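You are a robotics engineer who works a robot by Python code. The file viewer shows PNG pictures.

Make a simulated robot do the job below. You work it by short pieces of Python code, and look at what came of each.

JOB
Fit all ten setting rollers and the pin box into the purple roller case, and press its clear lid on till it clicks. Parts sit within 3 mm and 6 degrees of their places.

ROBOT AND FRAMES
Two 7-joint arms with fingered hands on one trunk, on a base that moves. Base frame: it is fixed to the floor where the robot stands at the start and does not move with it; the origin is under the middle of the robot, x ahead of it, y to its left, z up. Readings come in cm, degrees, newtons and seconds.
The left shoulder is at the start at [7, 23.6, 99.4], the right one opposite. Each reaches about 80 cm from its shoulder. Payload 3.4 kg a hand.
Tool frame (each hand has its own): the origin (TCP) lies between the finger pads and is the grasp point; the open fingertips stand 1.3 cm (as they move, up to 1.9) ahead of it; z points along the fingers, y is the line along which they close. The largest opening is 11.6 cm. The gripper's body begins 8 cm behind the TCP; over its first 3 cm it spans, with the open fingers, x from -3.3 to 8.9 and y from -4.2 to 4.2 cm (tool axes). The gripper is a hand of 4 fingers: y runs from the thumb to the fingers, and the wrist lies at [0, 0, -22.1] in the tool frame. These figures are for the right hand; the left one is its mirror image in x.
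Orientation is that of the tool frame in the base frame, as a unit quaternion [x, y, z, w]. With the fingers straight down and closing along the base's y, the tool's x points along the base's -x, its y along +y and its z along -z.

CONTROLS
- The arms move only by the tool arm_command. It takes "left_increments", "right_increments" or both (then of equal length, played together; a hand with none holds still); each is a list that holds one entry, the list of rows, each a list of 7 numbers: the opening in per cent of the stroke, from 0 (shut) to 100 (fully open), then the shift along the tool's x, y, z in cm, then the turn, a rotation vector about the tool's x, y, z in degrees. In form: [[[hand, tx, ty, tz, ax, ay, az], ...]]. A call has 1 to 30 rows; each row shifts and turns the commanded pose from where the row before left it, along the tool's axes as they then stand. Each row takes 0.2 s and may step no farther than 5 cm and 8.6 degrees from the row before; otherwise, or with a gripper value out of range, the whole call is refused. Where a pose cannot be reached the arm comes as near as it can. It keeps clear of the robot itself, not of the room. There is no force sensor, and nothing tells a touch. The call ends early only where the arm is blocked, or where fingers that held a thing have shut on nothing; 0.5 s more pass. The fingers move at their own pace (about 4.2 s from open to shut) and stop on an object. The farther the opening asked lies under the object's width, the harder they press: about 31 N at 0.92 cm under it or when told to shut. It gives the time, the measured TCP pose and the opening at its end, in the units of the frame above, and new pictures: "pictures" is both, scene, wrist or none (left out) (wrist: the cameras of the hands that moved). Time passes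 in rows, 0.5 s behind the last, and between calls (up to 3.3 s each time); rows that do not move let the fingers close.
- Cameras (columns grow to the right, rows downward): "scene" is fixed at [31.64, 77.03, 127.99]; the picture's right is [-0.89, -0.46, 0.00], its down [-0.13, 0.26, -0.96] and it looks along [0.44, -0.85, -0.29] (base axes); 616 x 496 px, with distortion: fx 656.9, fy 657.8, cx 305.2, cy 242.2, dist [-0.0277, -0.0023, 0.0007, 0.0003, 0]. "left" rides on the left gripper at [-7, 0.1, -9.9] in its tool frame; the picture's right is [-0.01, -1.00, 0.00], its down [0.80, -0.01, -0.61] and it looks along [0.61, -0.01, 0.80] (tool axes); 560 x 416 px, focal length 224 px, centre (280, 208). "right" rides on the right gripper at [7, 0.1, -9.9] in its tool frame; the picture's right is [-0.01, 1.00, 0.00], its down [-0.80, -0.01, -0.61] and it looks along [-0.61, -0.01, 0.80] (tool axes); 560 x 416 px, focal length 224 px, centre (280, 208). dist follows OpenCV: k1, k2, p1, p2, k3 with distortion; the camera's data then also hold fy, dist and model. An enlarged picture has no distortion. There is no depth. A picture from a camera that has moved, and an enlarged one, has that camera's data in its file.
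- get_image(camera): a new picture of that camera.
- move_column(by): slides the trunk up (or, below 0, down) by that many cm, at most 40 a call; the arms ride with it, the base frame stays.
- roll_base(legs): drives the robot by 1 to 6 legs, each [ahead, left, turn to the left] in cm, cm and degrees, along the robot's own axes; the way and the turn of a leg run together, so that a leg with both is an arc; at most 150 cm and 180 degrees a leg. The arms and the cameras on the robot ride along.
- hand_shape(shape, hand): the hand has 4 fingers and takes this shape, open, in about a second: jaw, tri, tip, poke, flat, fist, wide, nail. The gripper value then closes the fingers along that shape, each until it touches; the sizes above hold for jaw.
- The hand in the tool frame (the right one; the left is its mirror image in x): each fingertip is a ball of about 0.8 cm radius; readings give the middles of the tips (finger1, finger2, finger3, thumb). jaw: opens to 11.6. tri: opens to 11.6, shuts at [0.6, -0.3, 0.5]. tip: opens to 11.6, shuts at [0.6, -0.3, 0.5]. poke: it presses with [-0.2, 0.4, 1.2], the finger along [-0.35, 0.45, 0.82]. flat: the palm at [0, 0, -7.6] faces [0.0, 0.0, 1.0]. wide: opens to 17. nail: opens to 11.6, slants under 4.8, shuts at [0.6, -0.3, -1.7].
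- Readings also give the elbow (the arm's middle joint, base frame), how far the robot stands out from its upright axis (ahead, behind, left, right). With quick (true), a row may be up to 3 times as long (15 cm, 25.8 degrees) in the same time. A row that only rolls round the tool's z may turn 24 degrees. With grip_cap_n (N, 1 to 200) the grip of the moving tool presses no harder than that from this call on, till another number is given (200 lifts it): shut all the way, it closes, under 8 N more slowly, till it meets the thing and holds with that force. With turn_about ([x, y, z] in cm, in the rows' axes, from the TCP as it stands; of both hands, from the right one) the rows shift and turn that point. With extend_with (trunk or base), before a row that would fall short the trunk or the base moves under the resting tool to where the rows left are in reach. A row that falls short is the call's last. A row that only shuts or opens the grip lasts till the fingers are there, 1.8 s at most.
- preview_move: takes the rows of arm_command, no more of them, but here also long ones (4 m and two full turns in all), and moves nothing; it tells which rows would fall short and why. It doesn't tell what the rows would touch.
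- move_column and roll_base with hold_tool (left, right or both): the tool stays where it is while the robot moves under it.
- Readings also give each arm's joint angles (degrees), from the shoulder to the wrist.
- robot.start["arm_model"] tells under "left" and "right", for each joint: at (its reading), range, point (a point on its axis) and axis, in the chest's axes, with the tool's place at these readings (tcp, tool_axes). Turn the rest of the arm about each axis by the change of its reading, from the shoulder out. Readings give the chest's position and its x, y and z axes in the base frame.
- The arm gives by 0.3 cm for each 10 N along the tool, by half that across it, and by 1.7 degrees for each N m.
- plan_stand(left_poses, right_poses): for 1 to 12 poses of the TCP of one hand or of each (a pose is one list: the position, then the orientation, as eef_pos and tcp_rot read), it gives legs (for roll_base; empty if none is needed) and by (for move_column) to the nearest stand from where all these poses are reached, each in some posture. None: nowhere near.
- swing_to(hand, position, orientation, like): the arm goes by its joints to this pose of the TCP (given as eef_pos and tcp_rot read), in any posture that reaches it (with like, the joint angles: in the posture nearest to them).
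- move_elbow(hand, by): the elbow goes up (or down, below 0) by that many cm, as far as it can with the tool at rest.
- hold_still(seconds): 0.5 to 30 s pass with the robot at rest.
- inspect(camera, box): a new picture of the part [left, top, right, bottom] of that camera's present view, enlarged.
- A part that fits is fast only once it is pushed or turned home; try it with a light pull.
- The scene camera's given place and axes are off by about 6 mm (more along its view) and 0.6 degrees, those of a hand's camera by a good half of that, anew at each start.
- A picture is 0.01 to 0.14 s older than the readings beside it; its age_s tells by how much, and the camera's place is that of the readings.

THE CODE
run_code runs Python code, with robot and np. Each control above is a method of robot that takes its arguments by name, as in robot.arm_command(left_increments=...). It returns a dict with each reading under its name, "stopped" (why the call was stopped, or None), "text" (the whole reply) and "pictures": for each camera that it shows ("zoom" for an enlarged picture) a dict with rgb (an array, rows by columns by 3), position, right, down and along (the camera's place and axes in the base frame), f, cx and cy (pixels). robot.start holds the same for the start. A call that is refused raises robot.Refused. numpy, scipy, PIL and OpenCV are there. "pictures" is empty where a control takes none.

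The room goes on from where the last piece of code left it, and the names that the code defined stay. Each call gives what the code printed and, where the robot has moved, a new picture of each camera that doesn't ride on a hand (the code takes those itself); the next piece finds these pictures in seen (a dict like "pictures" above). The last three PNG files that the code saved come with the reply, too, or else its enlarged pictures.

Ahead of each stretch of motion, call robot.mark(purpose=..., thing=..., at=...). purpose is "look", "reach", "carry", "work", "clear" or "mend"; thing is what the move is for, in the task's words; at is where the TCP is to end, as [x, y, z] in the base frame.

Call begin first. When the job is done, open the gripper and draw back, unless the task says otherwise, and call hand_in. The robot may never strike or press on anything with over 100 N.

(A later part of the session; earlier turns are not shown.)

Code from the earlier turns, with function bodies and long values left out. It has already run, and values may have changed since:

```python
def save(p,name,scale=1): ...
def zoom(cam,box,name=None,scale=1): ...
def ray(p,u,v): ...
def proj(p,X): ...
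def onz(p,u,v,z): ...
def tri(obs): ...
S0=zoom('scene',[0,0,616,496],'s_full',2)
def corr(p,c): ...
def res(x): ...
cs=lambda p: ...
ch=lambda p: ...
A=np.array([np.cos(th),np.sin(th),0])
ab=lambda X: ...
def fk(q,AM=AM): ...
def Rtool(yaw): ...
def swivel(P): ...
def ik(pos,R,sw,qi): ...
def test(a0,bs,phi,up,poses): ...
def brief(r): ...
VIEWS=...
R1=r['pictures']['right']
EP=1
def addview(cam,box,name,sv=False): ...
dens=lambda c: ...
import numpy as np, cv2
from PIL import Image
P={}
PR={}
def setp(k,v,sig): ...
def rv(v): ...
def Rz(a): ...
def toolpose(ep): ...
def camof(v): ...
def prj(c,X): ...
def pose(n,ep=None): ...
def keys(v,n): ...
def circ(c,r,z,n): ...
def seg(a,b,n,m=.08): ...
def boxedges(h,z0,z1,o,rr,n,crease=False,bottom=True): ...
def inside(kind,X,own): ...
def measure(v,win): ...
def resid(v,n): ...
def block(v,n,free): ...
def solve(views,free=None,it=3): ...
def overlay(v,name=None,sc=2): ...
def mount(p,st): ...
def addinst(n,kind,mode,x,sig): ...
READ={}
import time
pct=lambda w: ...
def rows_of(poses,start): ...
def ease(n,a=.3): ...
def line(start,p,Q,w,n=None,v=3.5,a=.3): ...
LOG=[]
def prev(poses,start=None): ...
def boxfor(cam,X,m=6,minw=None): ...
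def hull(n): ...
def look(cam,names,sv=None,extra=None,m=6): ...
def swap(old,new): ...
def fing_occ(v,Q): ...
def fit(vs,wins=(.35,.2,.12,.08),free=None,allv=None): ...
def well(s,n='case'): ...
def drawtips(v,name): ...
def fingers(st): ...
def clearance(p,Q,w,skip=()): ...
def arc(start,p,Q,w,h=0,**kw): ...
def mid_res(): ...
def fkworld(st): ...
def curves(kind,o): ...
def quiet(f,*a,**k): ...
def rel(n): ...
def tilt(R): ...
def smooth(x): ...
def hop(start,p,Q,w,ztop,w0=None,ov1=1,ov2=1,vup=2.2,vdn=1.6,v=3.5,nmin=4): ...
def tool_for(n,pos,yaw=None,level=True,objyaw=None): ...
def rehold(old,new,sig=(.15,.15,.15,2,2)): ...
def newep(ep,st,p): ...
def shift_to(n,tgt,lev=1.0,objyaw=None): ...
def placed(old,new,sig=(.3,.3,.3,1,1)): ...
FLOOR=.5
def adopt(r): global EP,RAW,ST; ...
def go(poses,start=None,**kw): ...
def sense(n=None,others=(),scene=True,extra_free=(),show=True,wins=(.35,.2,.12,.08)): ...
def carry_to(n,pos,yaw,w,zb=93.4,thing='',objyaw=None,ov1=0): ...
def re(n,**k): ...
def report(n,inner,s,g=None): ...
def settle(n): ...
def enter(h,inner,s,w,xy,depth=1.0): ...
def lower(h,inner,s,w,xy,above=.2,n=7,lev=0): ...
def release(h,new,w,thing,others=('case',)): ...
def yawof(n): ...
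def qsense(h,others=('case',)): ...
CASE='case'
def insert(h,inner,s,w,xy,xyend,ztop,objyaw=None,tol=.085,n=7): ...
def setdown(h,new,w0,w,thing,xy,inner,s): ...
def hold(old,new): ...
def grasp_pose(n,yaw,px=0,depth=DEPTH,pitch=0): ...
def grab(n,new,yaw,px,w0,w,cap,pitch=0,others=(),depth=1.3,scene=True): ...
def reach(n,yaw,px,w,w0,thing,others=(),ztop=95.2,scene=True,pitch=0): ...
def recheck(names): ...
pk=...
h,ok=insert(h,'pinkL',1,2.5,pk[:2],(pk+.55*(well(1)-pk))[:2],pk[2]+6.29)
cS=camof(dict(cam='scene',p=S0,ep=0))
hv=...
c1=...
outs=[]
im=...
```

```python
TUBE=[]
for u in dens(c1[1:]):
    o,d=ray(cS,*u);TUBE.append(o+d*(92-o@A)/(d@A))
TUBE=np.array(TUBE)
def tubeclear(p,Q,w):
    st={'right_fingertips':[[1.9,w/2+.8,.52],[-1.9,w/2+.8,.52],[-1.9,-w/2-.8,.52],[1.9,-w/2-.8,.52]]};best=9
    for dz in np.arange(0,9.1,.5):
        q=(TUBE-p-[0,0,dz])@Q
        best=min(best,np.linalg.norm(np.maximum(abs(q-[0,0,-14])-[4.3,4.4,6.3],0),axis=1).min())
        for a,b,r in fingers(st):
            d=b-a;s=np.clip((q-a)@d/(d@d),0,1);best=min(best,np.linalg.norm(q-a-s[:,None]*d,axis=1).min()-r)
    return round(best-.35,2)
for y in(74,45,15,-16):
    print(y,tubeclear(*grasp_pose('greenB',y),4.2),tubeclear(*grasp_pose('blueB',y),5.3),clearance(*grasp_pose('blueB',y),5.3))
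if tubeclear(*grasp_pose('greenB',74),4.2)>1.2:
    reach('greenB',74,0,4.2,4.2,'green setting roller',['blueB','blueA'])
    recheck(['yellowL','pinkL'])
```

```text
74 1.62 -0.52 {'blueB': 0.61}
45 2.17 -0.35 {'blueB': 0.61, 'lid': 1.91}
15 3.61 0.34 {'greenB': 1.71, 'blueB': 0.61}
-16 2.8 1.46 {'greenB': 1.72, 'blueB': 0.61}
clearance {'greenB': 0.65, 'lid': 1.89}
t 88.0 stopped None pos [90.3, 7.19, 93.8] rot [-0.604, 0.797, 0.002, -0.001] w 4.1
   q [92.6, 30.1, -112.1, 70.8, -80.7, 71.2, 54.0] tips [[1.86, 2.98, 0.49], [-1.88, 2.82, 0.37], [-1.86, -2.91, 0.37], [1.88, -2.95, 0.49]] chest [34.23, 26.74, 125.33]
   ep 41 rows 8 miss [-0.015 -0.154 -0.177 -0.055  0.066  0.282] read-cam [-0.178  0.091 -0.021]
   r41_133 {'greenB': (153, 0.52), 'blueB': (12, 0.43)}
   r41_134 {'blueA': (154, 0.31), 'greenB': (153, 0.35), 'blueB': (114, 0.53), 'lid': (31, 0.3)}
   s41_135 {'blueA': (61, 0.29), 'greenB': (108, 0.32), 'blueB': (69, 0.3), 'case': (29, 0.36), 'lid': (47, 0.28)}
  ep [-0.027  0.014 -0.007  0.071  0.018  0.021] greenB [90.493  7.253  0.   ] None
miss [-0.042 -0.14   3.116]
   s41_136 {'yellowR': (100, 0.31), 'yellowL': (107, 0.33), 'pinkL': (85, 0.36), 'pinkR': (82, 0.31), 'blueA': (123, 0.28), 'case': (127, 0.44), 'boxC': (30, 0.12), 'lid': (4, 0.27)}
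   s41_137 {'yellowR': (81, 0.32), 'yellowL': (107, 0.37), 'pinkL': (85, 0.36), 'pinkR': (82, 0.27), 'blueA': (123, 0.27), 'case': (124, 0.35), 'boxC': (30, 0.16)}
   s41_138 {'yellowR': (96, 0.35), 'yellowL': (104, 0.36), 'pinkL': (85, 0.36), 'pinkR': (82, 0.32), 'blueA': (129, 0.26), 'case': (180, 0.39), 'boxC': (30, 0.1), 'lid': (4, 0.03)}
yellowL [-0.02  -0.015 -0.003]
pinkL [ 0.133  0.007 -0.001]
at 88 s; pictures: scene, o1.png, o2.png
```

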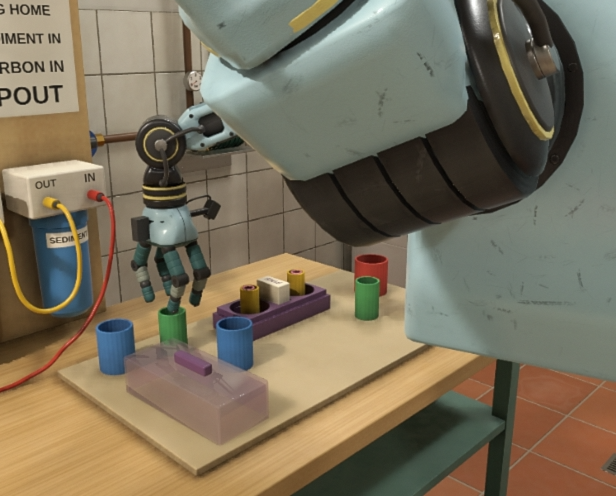

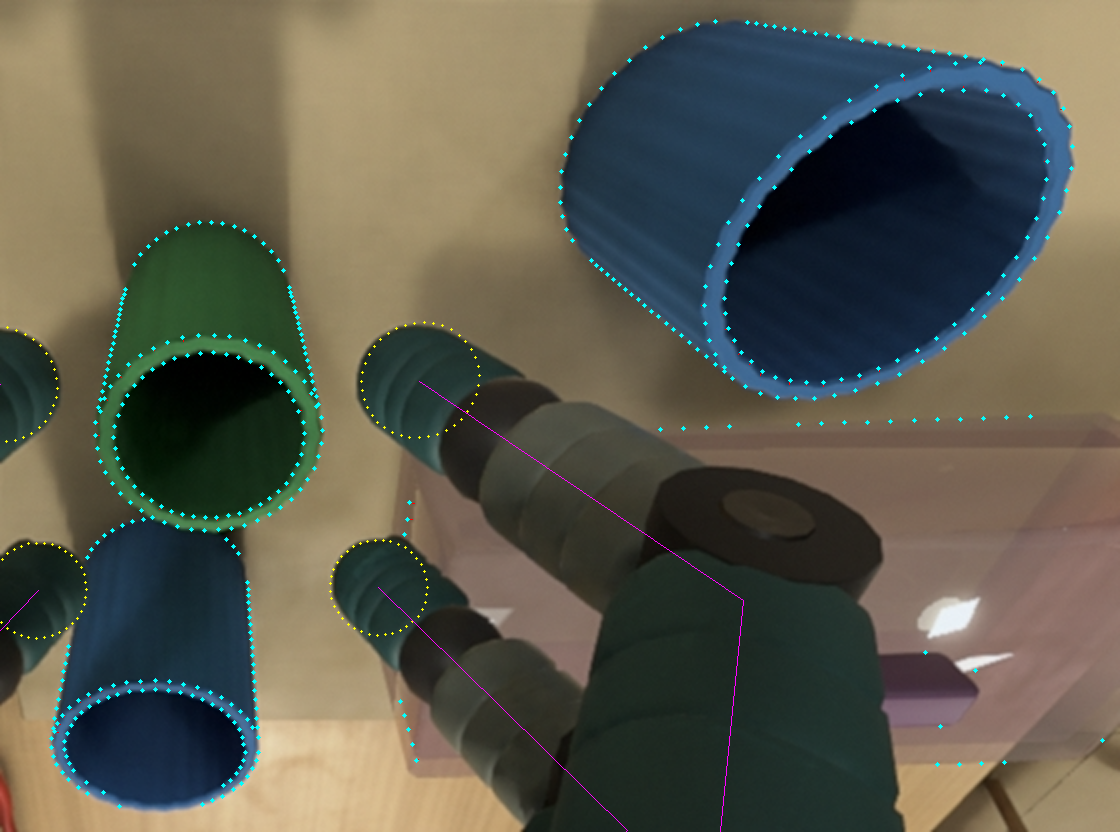

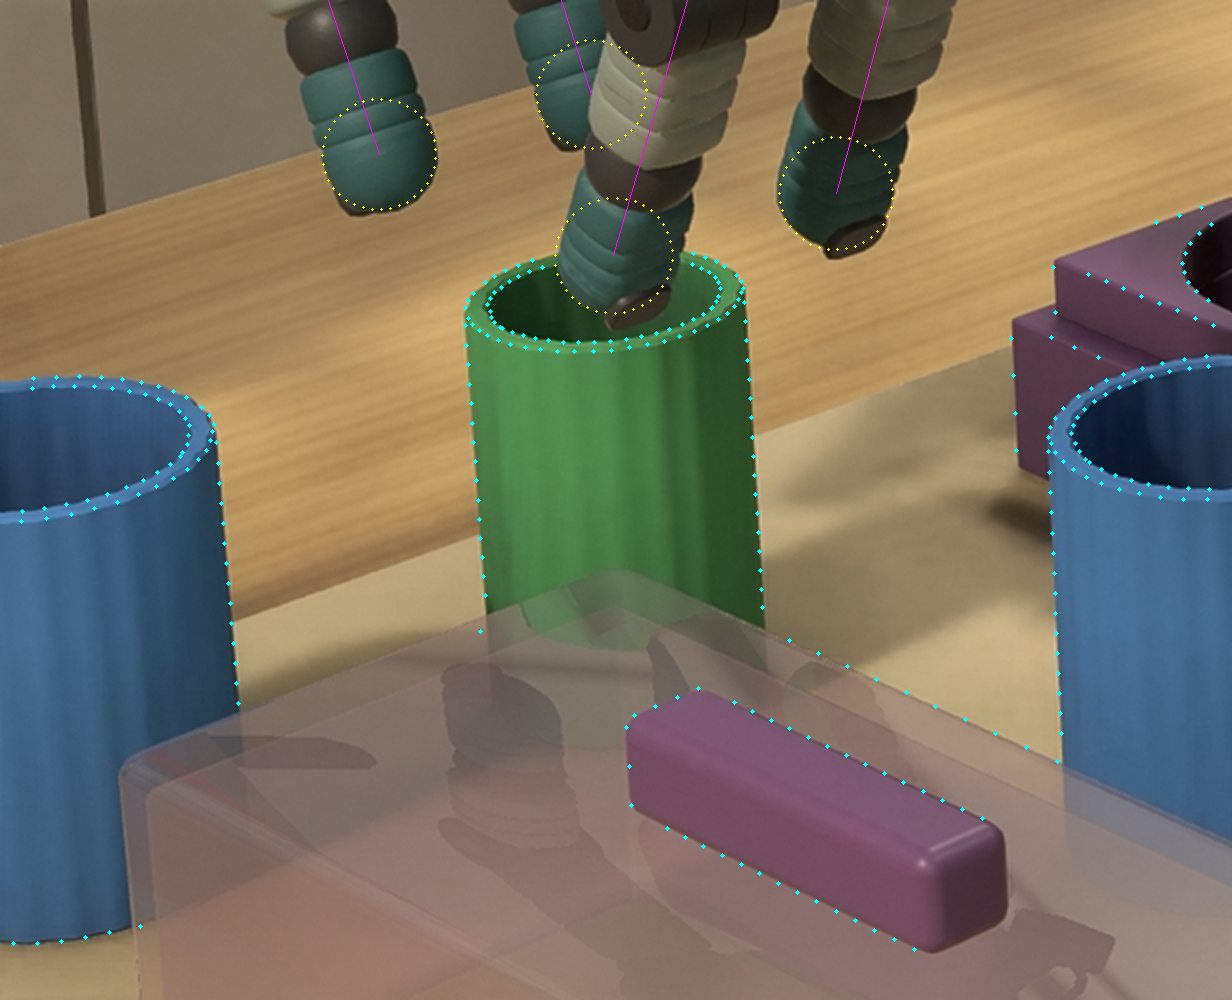

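```python
t0=time.time()
ok=grab('greenB','gBh',74,0,4.2,1.9,8,0,['blueB','blueA']);print(time.time()-t0)
if ok:
    pk=pose('yellowL')[0]
    g=carry_to('gBh',pk+[0,0,6.29+.8],74,1.9,thing='green setting roller',ov1=1)
    h=qsense('gBh');report(h,'yellowL',1,g)
```

```text
t 90.5 stopped None pos [90.67, 7.25, 90.99] rot [-0.601, 0.799, -0.002, 0.0] w 2.27
   q [89.2, 28.3, -112.7, 68.0, -82.0, 68.2, 54.2] tips [[1.89, 1.72, 0.35], [-1.92, 1.69, 0.37], [-1.93, -1.67, 0.47], [1.82, -1.7, 0.48]] chest [34.29, 26.62, 125.4]
   ep 42 rows 5 miss [ 0.099  0.056  0.071 -0.115 -0.118 -0.129] read-cam [ 0.082 -0.054  0.219]
   r42_139 {'gBh': (118, 0.55), 'blueB': (6, 0.38)}
   r42_140 {'blueA': (119, 0.4), 'gBh': (118, 0.43), 'blueB': (33, 0.66), 'lid': (27, 0.29)}
   s42_141 {'blueA': (61, 0.29), 'gBh': (74, 0.33), 'blueB': (69, 0.31), 'case': (27, 0.51), 'lid': (47, 0.24)}
  ep [-0.029  0.027  0.031 -0.045 -0.043 -0.02 ] gBh [  0.002   0.005  -5.479   0.286  -0.037 -73.886] [0.017 0.021 0.018 0.225 0.175 0.01 ]
miss by sight [0.069 0.083 0.102] moved [0.081 0.071 0.083] [0.104 0.046]
22.686147212982178
t 93.8 stopped None pos [85.05, -4.57, 98.27] rot [-0.601, 0.799, -0.001, 0.0] w 2.26
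   q [102.1, 54.9, -114.6, 90.4, -83.3, 75.3, 48.9] tips [[1.89, 1.72, 0.35], [-1.92, 1.69, 0.37], [-1.93, -1.67, 0.47], [1.82, -1.7, 0.48]] chest [34.41, 26.66, 125.43]
   ep 43 rows 11 miss [ 0.108  0.174 -0.021 -0.027 -0.048 -0.148] read-cam [ 0.076  0.141 -0.014]
   in hand [ -0.028  -0.005  -5.465   0.272   0.046 -73.886] fit [(118, 0.52), (118, 0.4), (94, 0.23)] case [0.43, 0.53, 0.35]
bottom-well [0.185 0.252 7.08 ] tilt [0.03  0.065] | vs inner top [0.207 0.265] gap 0.81 | inner-well [-0.022 -0.013 -0.003] tilt [-0.    -0.005] | miss [ 0.208  0.295 -0.021]
at 94 s; pictures: scene, o1.png, o2.png
```

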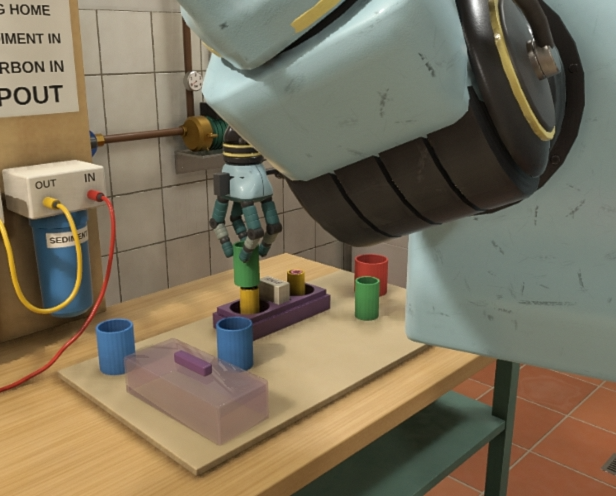

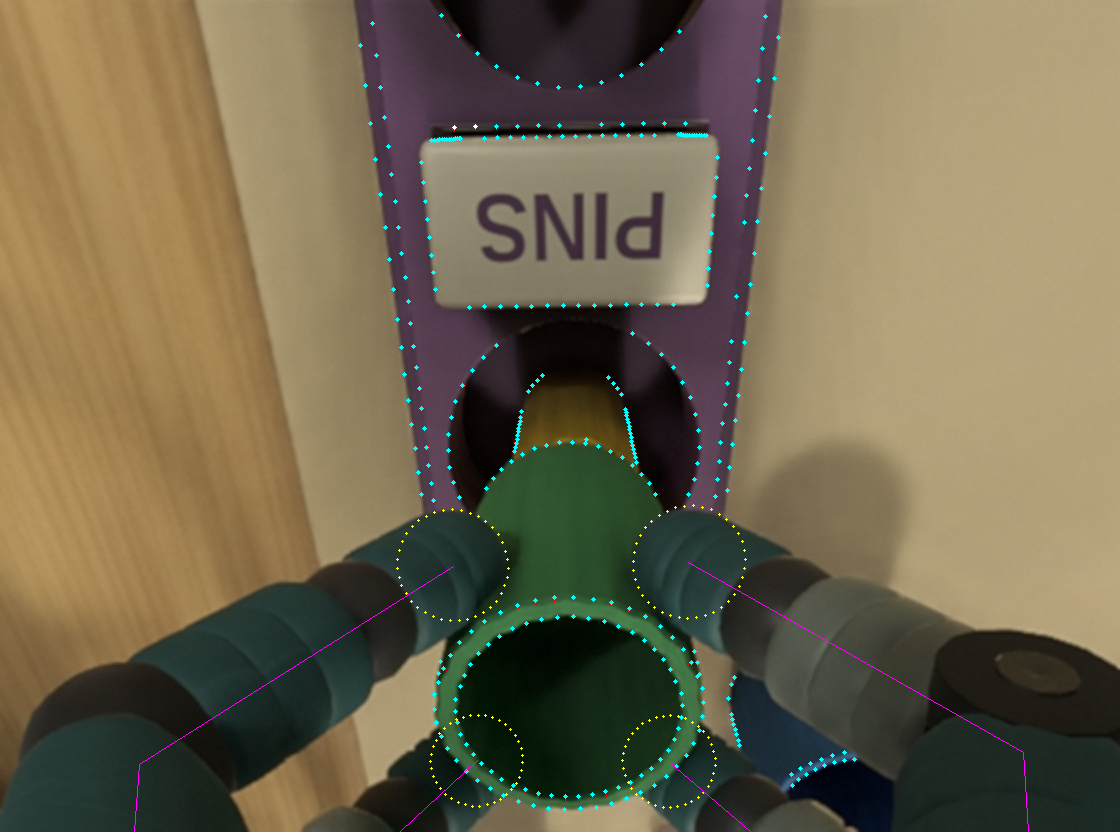

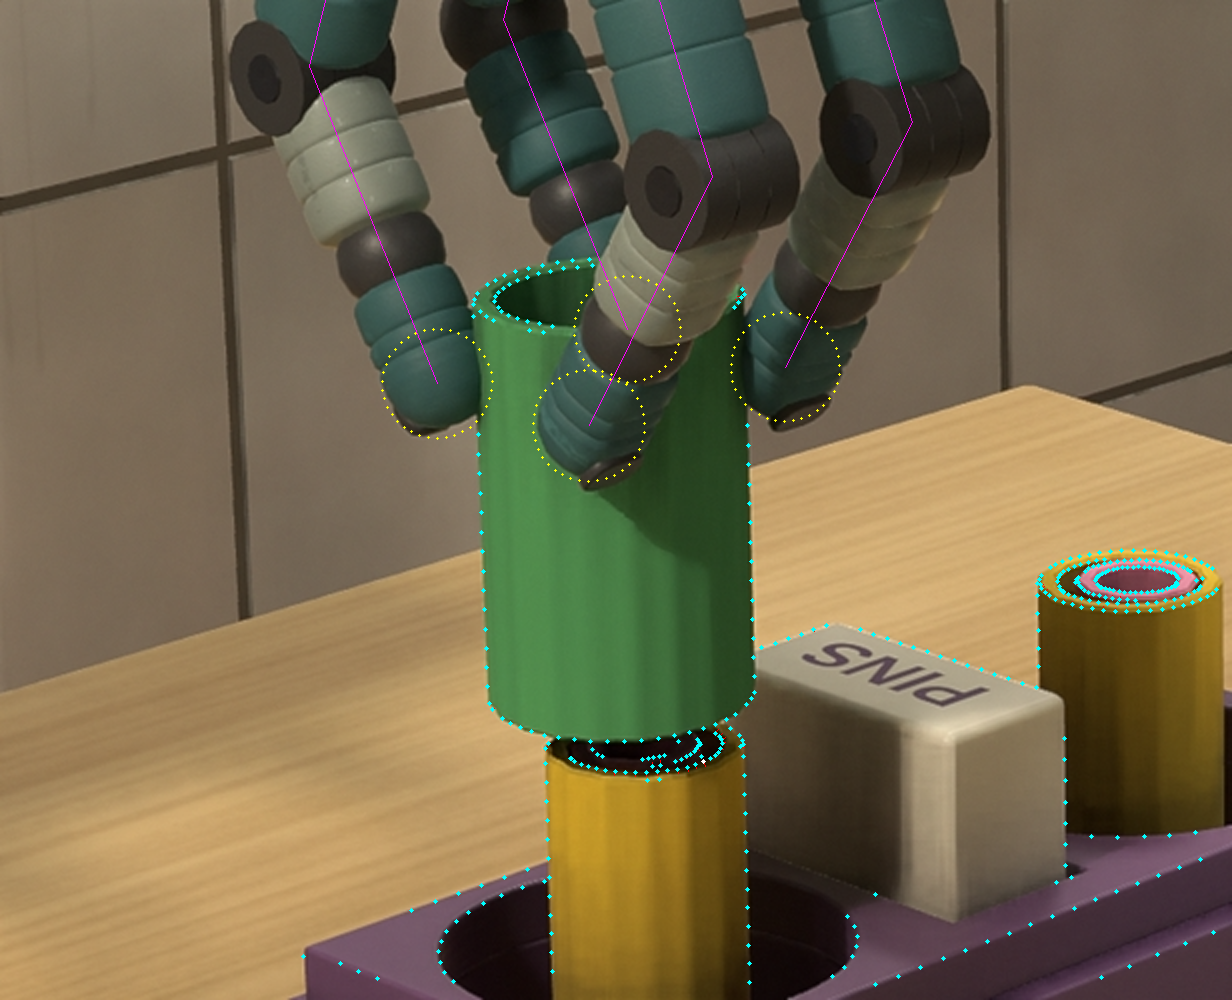

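```python
h,ok=insert(h,'yellowL',1,1.9,pk[:2],(pk+.55*(well(1)-pk))[:2],pk[2]+6.29);print(ok)
if ok:setdown(h,'greenL',1.9,4.0,'green setting roller',well(1)[:2],'yellowL',1)
```

```text
t 94.6 stopped None pos [84.79, -4.92, 97.88] rot [-0.601, 0.799, -0.001, 0.0] w 2.26
   q [101.8, 55.7, -114.9, 90.8, -83.7, 74.8, 48.6] tips [[1.89, 1.72, 0.35], [-1.92, 1.69, 0.37], [-1.93, -1.67, 0.47], [1.82, -1.7, 0.48]] chest [34.39, 26.64, 125.43]
   ep 44 rows 2 miss [-0.152 -0.214  0.029 -0.112  0.003  0.051] read-cam [0.078 0.154 0.01 ]
   in hand [ -0.015  -0.03   -5.463   0.073  -0.055 -73.886] fit [(118, 0.54), (118, 0.5), (94, 0.36)] case [0.5, 0.42, 0.4]
bottom-well [-0.053 -0.158  6.674] tilt [-0.065  0.151] | vs inner top [-0.031 -0.144] gap 0.40 | inner-well [-0.022 -0.013 -0.003] tilt [-0.    -0.005] | miss [-0.044 -0.133  0.034]
t 95.1 stopped None pos [84.65, -4.83, 97.64] rot [-0.601, 0.799, -0.002, 0.0] w 2.26
   q [101.6, 55.7, -114.9, 91.2, -83.9, 74.5, 49.1] tips [[1.89, 1.72, 0.35], [-1.92, 1.69, 0.37], [-1.93, -1.67, 0.47], [1.82, -1.7, 0.48]] chest [34.4, 26.65, 125.43]
   ep 45 rows 1 miss [-0.158 -0.149  0.02   0.068 -0.066 -0.093] read-cam [-0.043  0.167 -0.088]
   in hand [ -0.028  -0.006  -5.459   0.286   0.017 -73.886] fit [(118, 0.48), (118, 0.47), (94, 0.26)] case [0.45, 0.42, 0.37]
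bottom-well [-0.202 -0.007  6.483] tilt [0.081 0.094] | vs inner top [-0.18   0.007] gap 0.21 | inner-well [-0.022 -0.013 -0.003] tilt [-0.    -0.005] | miss [-0.161  0.005 -0.027]
t 95.5 stopped None pos [84.78, -4.84, 97.79] rot [-0.601, 0.799, -0.001, 0.0] w 2.26
   q [101.6, 55.5, -114.9, 90.8, -83.8, 74.6, 48.8] tips [[1.89, 1.72, 0.35], [-1.92, 1.69, 0.37], [-1.93, -1.67, 0.47], [1.82, -1.7, 0.48]] chest [34.4, 26.65, 125.43]
   ep 46 rows 1 miss [-0.13   0.013 -0.016 -0.026 -0.003  0.062] read-cam [ 0.04  -0.003  0.124]
   in hand [ -0.026  -0.     -5.468   0.325   0.041 -73.886] fit [(118, 0.51), (117, 0.41), (94, 0.26)] case [0.44, 0.46, 0.35]
bottom-well [-0.102 -0.026  6.485] tilt [0.118 0.111] | vs inner top [-0.08  -0.012] gap 0.21 | inner-well [-0.022 -0.013 -0.003] tilt [-0.    -0.005] | miss [-0.076 -0.016  0.011]
t 96.5 stopped None pos [84.91, -4.94, 96.87] rot [-0.601, 0.799, -0.001, 0.0] w 2.26
   q [100.4, 55.1, -115.1, 90.4, -84.2, 73.4, 48.9] tips [[1.89, 1.72, 0.35], [-1.92, 1.69, 0.37], [-1.93, -1.67, 0.47], [1.82, -1.7, 0.48]] chest [34.4, 26.64, 125.43]
   ep 47 rows 3 miss [ 0.17   0.142  0.067 -0.004 -0.103  0.012] read-cam [-0.111 -0.226  0.108]
   in hand [ -0.028  -0.003  -5.465   0.287   0.038 -73.886] fit [(118, 0.49), (118, 0.45), (95, 0.24)] case [0.47, 0.45, 0.42]
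bottom-well [-0.05  -0.031  5.566] tilt [0.122 0.117] | vs inner top [-0.026 -0.015] gap -0.70 | inner-well [-0.022 -0.013 -0.003] tilt [-0.    -0.005] | miss [-0.002 -0.011  0.076]
t 98.4 stopped None pos [84.83, -4.95, 91.26] rot [-0.601, 0.799, -0.001, 0.0] w 2.26
   q [93.6, 52.6, -116.2, 86.4, -86.4, 66.8, 48.3] tips [[1.89, 1.72, 0.35], [-1.92, 1.69, 0.37], [-1.93, -1.67, 0.47], [1.82, -1.7, 0.48]] chest [34.4, 26.65, 125.43]
   ep 48 rows 7 miss [ 0.254 -0.137 -0.087  0.008 -0.003 -0.05 ] read-cam [-0.307  0.035 -0.007]
   in hand [ -0.008  -0.045  -5.483  -0.208  -0.082 -73.886] fit [(101, 0.52), (101, 0.47), (54, 0.32)] case [0.2, 0.4, 0.4]
bottom-well [ 0.111 -0.113  0.042] tilt [-0.367  0.106] | vs inner top [ 0.093 -0.088] gap -6.23 | inner-well [-0.022 -0.013 -0.003] tilt [-0.    -0.005] | miss [ 0.083 -0.112 -0.091]
True
t 99.7 stopped None pos [84.83, -4.95, 91.28] rot [-0.601, 0.799, -0.001, 0.0] w 4.07
   q [93.7, 52.6, -116.1, 86.4, -86.4, 66.8, 48.4] tips [[1.87, 2.78, 0.45], [-1.88, 2.78, 0.34], [-1.91, -2.81, 0.4], [1.88, -2.8, 0.57]] chest [34.4, 26.65, 125.43]
   ep 49 rows 1 miss [ 0.174 -0.024  0.015  0.041 -0.089 -0.077] read-cam [-0.309  0.034  0.002]
greenL [84.991 -5.009 85.725 -0.087  0.05  -0.   ]
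bottom-well [ 0.082 -0.129 -0.014] tilt [0.05  0.087] | vs inner top [ 0.11  -0.106] gap -6.28 | inner-well [-0.022 -0.013 -0.003] tilt [-0.    -0.005]
greenL rests [ 0.086 -0.121 -0.014]
at 100 s; pictures: scene, o1.png, o2.png
```

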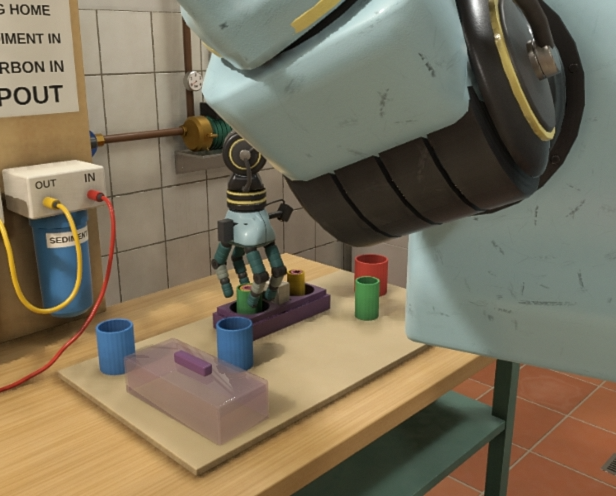

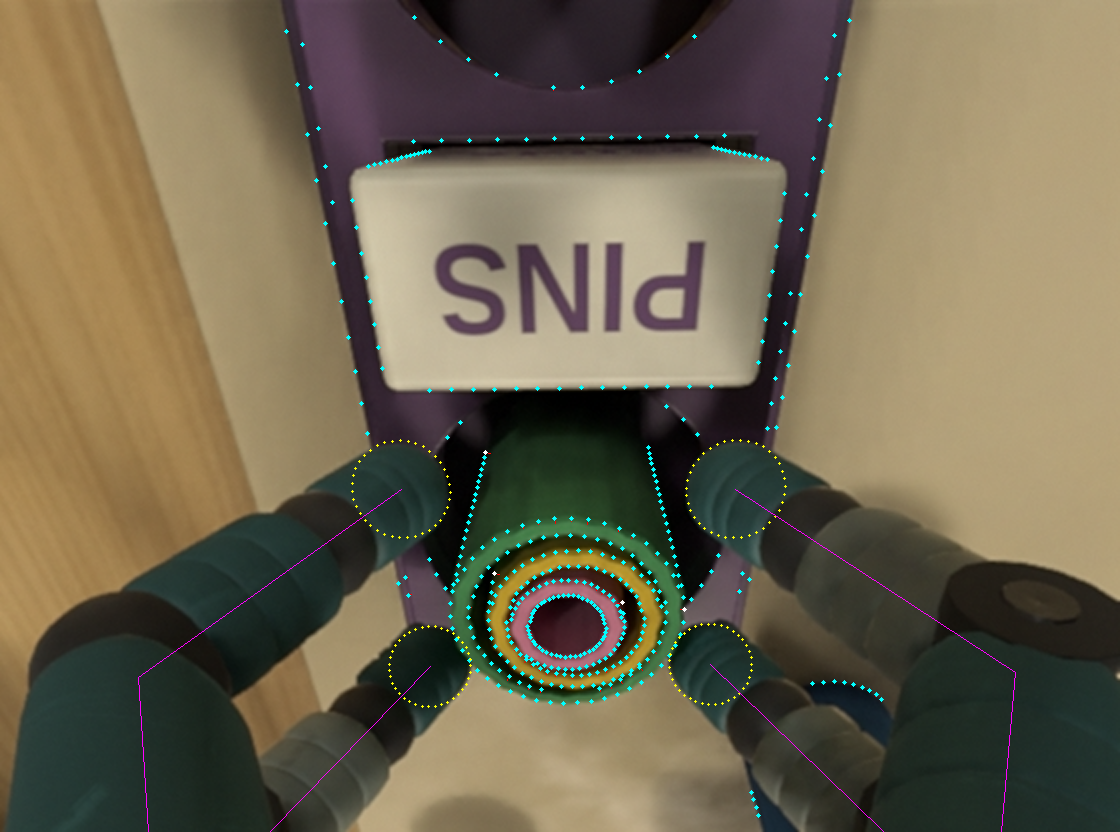

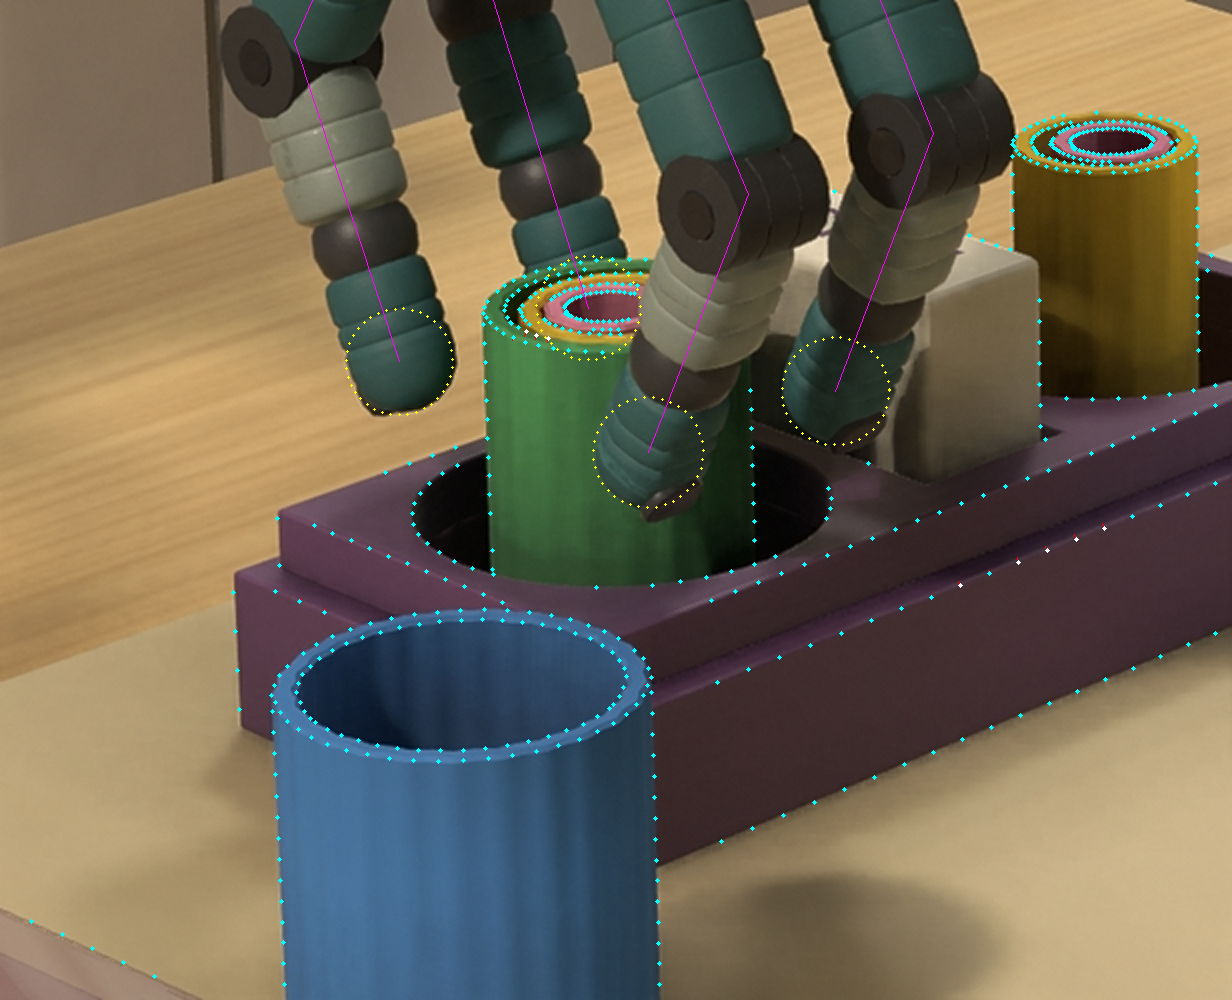

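```python
rows=[]
for ep,e in LOG:
    m=e[:3]+P['ep%d'%ep][:3];pr=P['ep%d'%(ep-1)][:3];d=toolpose(ep)[0]-m-toolpose(ep-1)[0]
    rows.append(np.r_[ep,m,READ[ep-1][:3]-pr,-pr,d])
rows=np.array(rows);sm=rows[(np.linalg.norm(rows[:,10:12],axis=1)<1)]
print(sm[:,[0,1,2,3,4,5,6,10,11,12]].round(2))
y=sm[:,1:3].ravel();pm={int(r_[0]):r_[1:3] for r_ in rows}
X=np.stack([sm[:,4:6].ravel(),sm[:,7:9].ravel(),sm[:,10:12].ravel(),np.array([pm.get(int(e)-1,np.zeros(2)) for e in sm[:,0]]).ravel()],1)
co=np.linalg.lstsq(X,y,rcond=None)[0];print(co,y.std(),(y-X@co).std())
```

```text
[[ 4.   -0.07  0.01  0.09 -0.12  0.02 -0.05  0.25 -0.01 -3.14]
 [ 5.    0.08 -0.15  0.03  0.03  0.07  0.02  0.07 -0.01 -0.02]
 [ 7.   -0.03 -0.09  0.03 -0.    0.01  0.02 -0.11 -0.02 -0.42]
 [ 8.   -0.1  -0.01 -0.02 -0.08  0.03  0.03  0.04  0.07 -0.17]
 [13.    0.02  0.08 -0.09  0.03  0.05  0.08  0.2  -0.02 -3.28]
 [15.    0.07 -0.   -0.13 -0.    0.04  0.15  0.09 -0.19 -0.69]
 [16.   -0.06 -0.05  0.1  -0.01  0.    0.03  0.01  0.   -1.09]
 [17.   -0.03  0.02 -0.23 -0.04 -0.02  0.09  0.16  0.08 -5.23]
 [18.   -0.03 -0.05 -0.06  0.04  0.04  0.13  0.01  0.02 -0.02]
 [20.    0.01  0.11  0.1   0.11  0.07 -0.02 -0.03  0.25 -3.46]
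 [22.   -0.08 -0.12  0.01 -0.09 -0.03  0.11  0.05 -0.17 -0.44]
 [23.    0.01  0.08  0.   -0.02 -0.02  0.06  0.04  0.08 -1.16]
 [24.    0.02  0.02 -0.03  0.07  0.01 -0.04  0.03 -0.04 -2.15]
 [25.   -0.03 -0.02 -0.04  0.03 -0.07  0.04  0.01  0.03 -0.11]
 [26.   -0.02 -0.05 -0.05 -0.    0.05 -0.04  0.01  0.03  0.  ]
 [28.    0.05  0.09 -0.03 -0.11 -0.06 -0.01  0.23  0.22 -3.39]
 [30.    0.13 -0.03  0.07  0.03 -0.07  0.04 -0.    0.01 -0.43]
 [31.   -0.05 -0.02 -0.03  0.   -0.03  0.01 -0.    0.01  0.01]
 [33.    0.03  0.06  0.03 -0.16  0.    0.04 -0.01 -0.08 -3.45]
 [35.    0.01 -0.1   0.14  0.    0.03 -0.01  0.19  0.08 -0.31]
 [36.    0.06  0.01 -0.08 -0.02  0.02 -0.01  0.    0.11 -0.29]
 [37.   -0.04  0.07  0.04  0.06  0.13 -0.05 -0.04 -0.   -0.94]
 [38.    0.07 -0.01  0.04  0.1  -0.05 -0.   -0.07 -0.08 -5.37]
 [39.   -0.03  0.01 -0.02 -0.08  0.01 -0.03 -0.09 -0.02 -0.16]
 [40.   -0.03 -0.   -0.04 -0.03 -0.04  0.05  0.   -0.    0.  ]
 [42.    0.07  0.08  0.1  -0.15  0.08 -0.01  0.04  0.14 -3.11]
 [44.   -0.04 -0.13  0.03 -0.02  0.02 -0.01 -0.21 -0.27 -0.44]
 [45.   -0.16  0.   -0.03 -0.03  0.07  0.    0.03  0.14 -0.17]
 [46.   -0.08 -0.02  0.01 -0.04  0.01 -0.04  0.18 -0.01  0.  ]
 [47.   -0.   -0.01  0.08 -0.01  0.03  0.1   0.06  0.01 -1.  ]
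 [48.    0.08 -0.11 -0.09  0.06 -0.07  0.1   0.03  0.02 -5.42]
 [49.    0.    0.01  0.01 -0.14  0.01 -0.    0.    0.    0.  ]]
[ 0.232  0.1   -0.157 -0.333] 0.06368129624805102 0.0583788876721597
at 100 s; pictures: none, as the robot has not moved
```

```python
def grab(n,new,yaw,px,w0,w,cap,pitch=0,others=(),depth=1.3,scene=True):
    solve([v for v in VIEWS if n in v['m']],[n,'ep%d'%EP]);g,Q=grasp_pose(n,yaw,px,depth,pitch)
    go(line(toolpose(EP),g,Q,w0,n=4)+[(g,Q,w)],grip_cap_n=cap)
    hold(n,new);PR[new][1][3:5]=3;vs=sense(new,list(others),scene=scene)
    d=pose(new,EP)[0]-pose(n)[0];tl=tilt(pose(new,EP)[1]);print('miss by sight',toolpose(EP)[0]-g,'moved',d,tl)
    return np.abs(d).max()<.4 and np.abs(tl).max()<3
def there(n):
    v=[v for v in VIEWS if v['ep']==EP and v['cam']=='right'][0]
    return n in v['m'] and len(v['m'][n][0])>100 and np.median(abs(resid(v,n)))<.8 and np.abs(P['ep%d'%EP][:3]).max()<.3
def insert(h,inner,s,w,xy,xyend,ztop,objyaw=None,tol=.09,n=7):
    for k in range(3):
        p=pose(h,EP)[0]
        if np.linalg.norm(p[:2]-xy)<(tol if k else .07):break
        x=p[:2]+.85*(xy-p[:2])
        g,Q=shift_to(h,[x[0],x[1],min(p[2],ztop+(.4 if k==0 else .25))],.7 if k==0 and np.abs(tilt(pose(h,EP)[1])).max()>.4 else 0,objyaw if k==0 else None)
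        go(line(toolpose(EP),g,Q,w,n=2));h=qsense(h);report(h,inner,s,g)
    p=pose(h,EP)[0]
    if np.linalg.norm(p[:2]-xy)>tol:return h,False
    z0=P[h][2];x=p[:2]+.7*(xy-p[:2])
    g,Q=shift_to(h,[x[0],x[1],ztop-.8],0);go(line(toolpose(EP),g,Q,w,n=3));h=qsense(h);report(h,inner,s,g)
    if not(abs(P[h][2]-z0)<.2 and abs(toolpose(EP)[0][2]-g[2])<.3 and np.abs(tilt(pose(h,EP)[1])).max()<2.5):return h,False
    if xyend is None:return h,True
    g,Q=shift_to(h,[xyend[0],xyend[1],P['zm'][0]+FLOOR+.3],0);go(line(toolpose(EP),g,Q,w,n=n));h=qsense(h);report(h,inner,s,g)
    return h,True
reach('blueA',74,0,5.3,4.0,'blue setting roller',['lid','case'])
recheck(['greenL'])
if there('blueA') and grab('blueA','bAh',74,0,5.3,3.2,8,0,['lid','case']):
    pk=pose('greenL')[0];aim=pk+.15*(well(1)-pk);aim[2]=pk[2]
    g=carry_to('bAh',aim+[0,0,6.29+.8],74,3.2,thing='blue setting roller',ov1=1)
    h=qsense('bAh');report(h,'greenL',1,g)
```

```text
clearance {'blueA': 0.62}
t 101.9 stopped None pos [79.7, 7.01, 94.19] rot [-0.604, 0.797, 0.0, 0.0] w 5.24
   q [97.3, 46.5, -115.0, 104.7, -90.2, 69.6, 72.4] tips [[1.88, 3.49, 0.49], [-1.85, 3.44, 0.56], [-1.91, -3.51, 0.42], [1.84, -3.44, 0.55]] chest [34.25, 26.75, 125.59]
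   ep 50 rows 9 miss [ 0.035 -0.013  0.246  0.102 -0.114  0.314] read-cam [-0.215  0.053 -0.056]
   r50_163 {'blueA': (148, 0.37), 'lid': (12, 0.35)}
   r50_164 {'blueA': (146, 0.3), 'greenL': (12, 1.0), 'blueB': (6, 0.13), 'case': (44, 0.48), 'lid': (53, 0.42)}
   s50_165 {'blueA': (120, 0.24), 'greenL': (7, 0.61), 'case': (75, 0.6), 'lid': (55, 0.2)}
  ep [-0.197  0.05  -0.058 -0.065  0.09  -0.002] blueA [79.88   6.971 -0.   ] None
miss [-0.162  0.037  3.488]
   s50_166 {'yellowR': (99, 0.31), 'pinkR': (83, 0.24), 'blueA': (110, 0.26), 'greenL': (41, 0.29), 'case': (94, 0.45), 'boxC': (16, 0.14), 'lid': (5, 0.1)}
   s50_167 {'yellowR': (98, 0.33), 'pinkR': (83, 0.23), 'blueA': (113, 0.25), 'greenL': (38, 0.27), 'case': (142, 0.42), 'boxC': (16, 0.23), 'lid': (4, 0.03)}
greenL [ 0.091 -0.112 -0.021]
t 104.6 stopped None pos [79.87, 6.98, 90.67] rot [-0.6, 0.8, 0.002, 0.0] w 3.41
   q [93.0, 44.7, -116.1, 101.5, -92.7, 65.9, 72.5] tips [[1.93, 2.27, 0.44], [-1.9, 2.3, 0.39], [-1.89, -2.37, 0.41], [1.91, -2.38, 0.47]] chest [34.24, 26.73, 125.59]
   ep 51 rows 5 miss [ 0.114 -0.085 -0.095  0.125  0.006 -0.11 ] read-cam [-0.124  0.093  0.065]
   r51_168 {'bAh': (117, 0.5), 'lid': (4, 0.2)}
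   r51_169 {'bAh': (110, 0.33), 'case': (41, 0.4), 'lid': (6, 0.2)}
   s51_170 {'bAh': (82, 0.3), 'case': (43, 0.55), 'lid': (54, 0.2)}
  ep [-0.113  0.069  0.04   0.041  0.078 -0.065] bAh [ -0.027  -0.053  -5.34   -0.056   0.09  -73.815] [0.018 0.02  0.021 0.211 0.171 0.01 ]
miss by sight [ 0.001 -0.016 -0.055] moved [ 0.037 -0.041  0.065] [ 0.054 -0.064]
t 107.5 stopped None pos [84.91, -5.0, 98.05] rot [-0.6, 0.8, 0.002, 0.0] w 3.43
   q [99.6, 55.7, -111.9, 90.0, -84.3, 76.0, 48.2] tips [[1.86, 2.35, 0.38], [-1.95, 2.4, 0.44], [-1.89, -2.37, 0.41], [1.91, -2.38, 0.47]] chest [34.3, 26.71, 125.54]
   ep 52 rows 11 miss [ 0.125 -0.001  0.065  0.075 -0.104 -0.125] read-cam [-0.16  -0.055 -0.163]
   in hand [ -0.026  -0.011  -5.358   0.19    0.131 -73.815] fit [(115, 0.47), (112, 0.45), (106, 0.25)] case [0.43, 0.36, 0.38]
bottom-well [ 0.068 -0.041  7.022] tilt [ 0.279 -0.131] | vs inner top [-0.023  0.071] gap 0.77 | inner-well [ 0.091 -0.112 -0.021] tilt [ 0.001 -0.   ] | miss [ 0.035  0.033 -0.028]
at 107 s; pictures: scene, o1.png, o2.png
```

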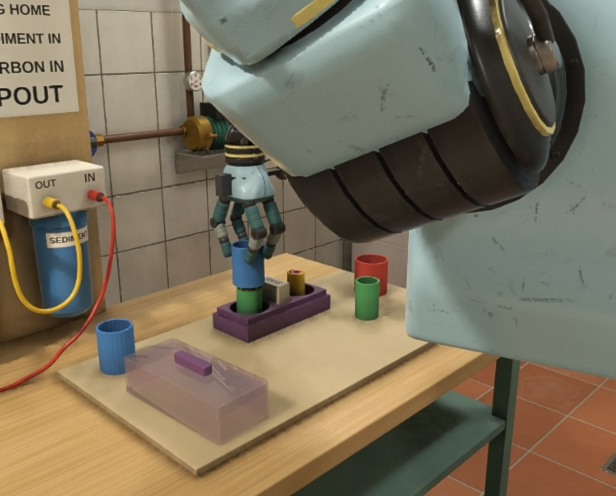

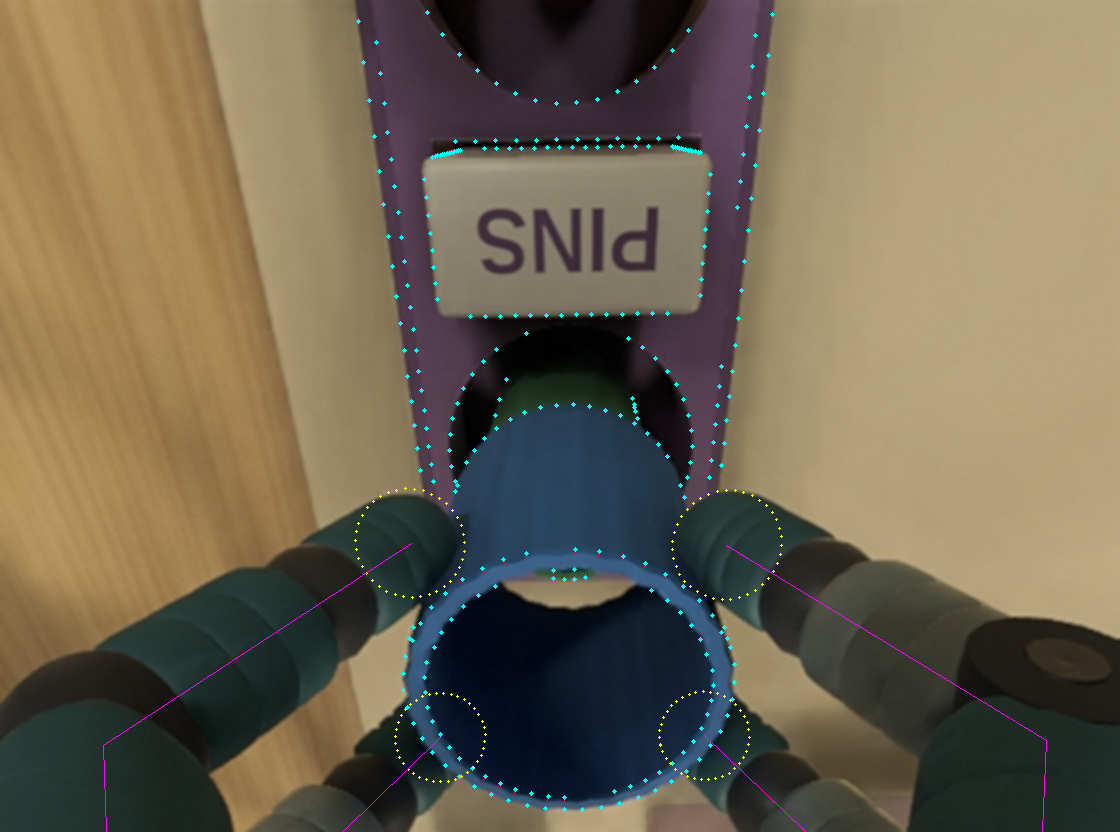

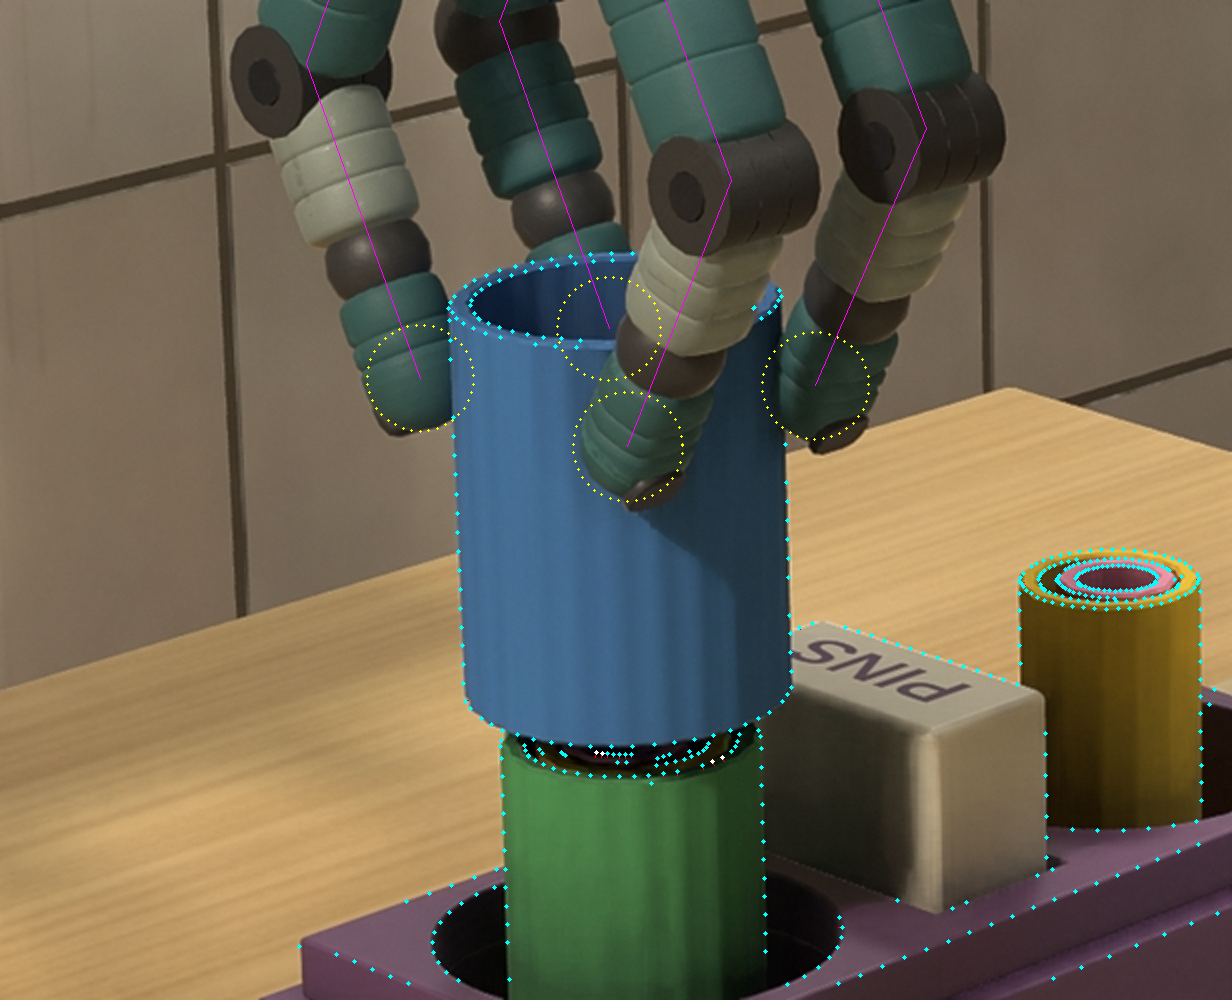

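```python
h,ok=insert(h,'greenL',1,3.2,aim[:2],(pk+.7*(well(1)-pk))[:2],pk[2]+6.29);print(ok)
```

```text
t 108.6 stopped None pos [85.05, -5.12, 96.59] rot [-0.601, 0.799, 0.002, 0.0] w 3.4
   q [99.6, 54.9, -114.6, 89.0, -83.8, 73.4, 47.7] tips [[1.86, 2.35, 0.38], [-1.95, 2.4, 0.44], [-1.89, -2.37, 0.41], [1.91, -2.38, 0.47]] chest [34.37, 26.59, 125.42]
   ep 53 rows 3 miss [ 0.144 -0.141  0.034 -0.013 -0.003  0.081] read-cam [-0.081 -0.029 -0.01 ]
   in hand [ -0.04   -0.016  -5.35    0.11    0.377 -73.815] fit [(119, 0.5), (118, 0.43), (105, 0.27)] case [0.41, 0.32, 0.48]
bottom-well [ 0.145 -0.221  5.504] tilt [0.312 0.08 ] | vs inner top [ 0.058 -0.108] gap -0.75 | inner-well [ 0.091 -0.112 -0.021] tilt [ 0.001 -0.   ] | miss [ 0.073 -0.132  0.027]
t 110.4 stopped None pos [84.92, -4.66, 91.35] rot [-0.6, 0.8, 0.002, 0.0] w 3.39
   q [93.4, 52.5, -115.7, 86.3, -86.1, 67.2, 48.2] tips [[1.86, 2.35, 0.38], [-1.95, 2.4, 0.44], [-1.89, -2.37, 0.41], [1.91, -2.38, 0.47]] chest [34.38, 26.59, 125.42]
   ep 54 rows 7 miss [-0.034  0.189  0.027 -0.077  0.002  0.002] read-cam [ 0.012  0.045 -0.067]
   in hand [ -0.095  -0.055  -5.322  -0.273   0.655 -73.815] fit [(92, 0.51), (93, 0.63), (63, 0.26)] case [0.44, 0.56, 0.45]
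bottom-well [0.035 0.088 0.317] tilt [0.045 0.513] | vs inner top [-0.051  0.253] gap -5.93 | inner-well [ 0.091 -0.112 -0.021] tilt [ 0.001 -0.   ] | miss [-0.012  0.191 -0.011]
True
at 110 s; pictures: scene, o1.png, o2.png
```

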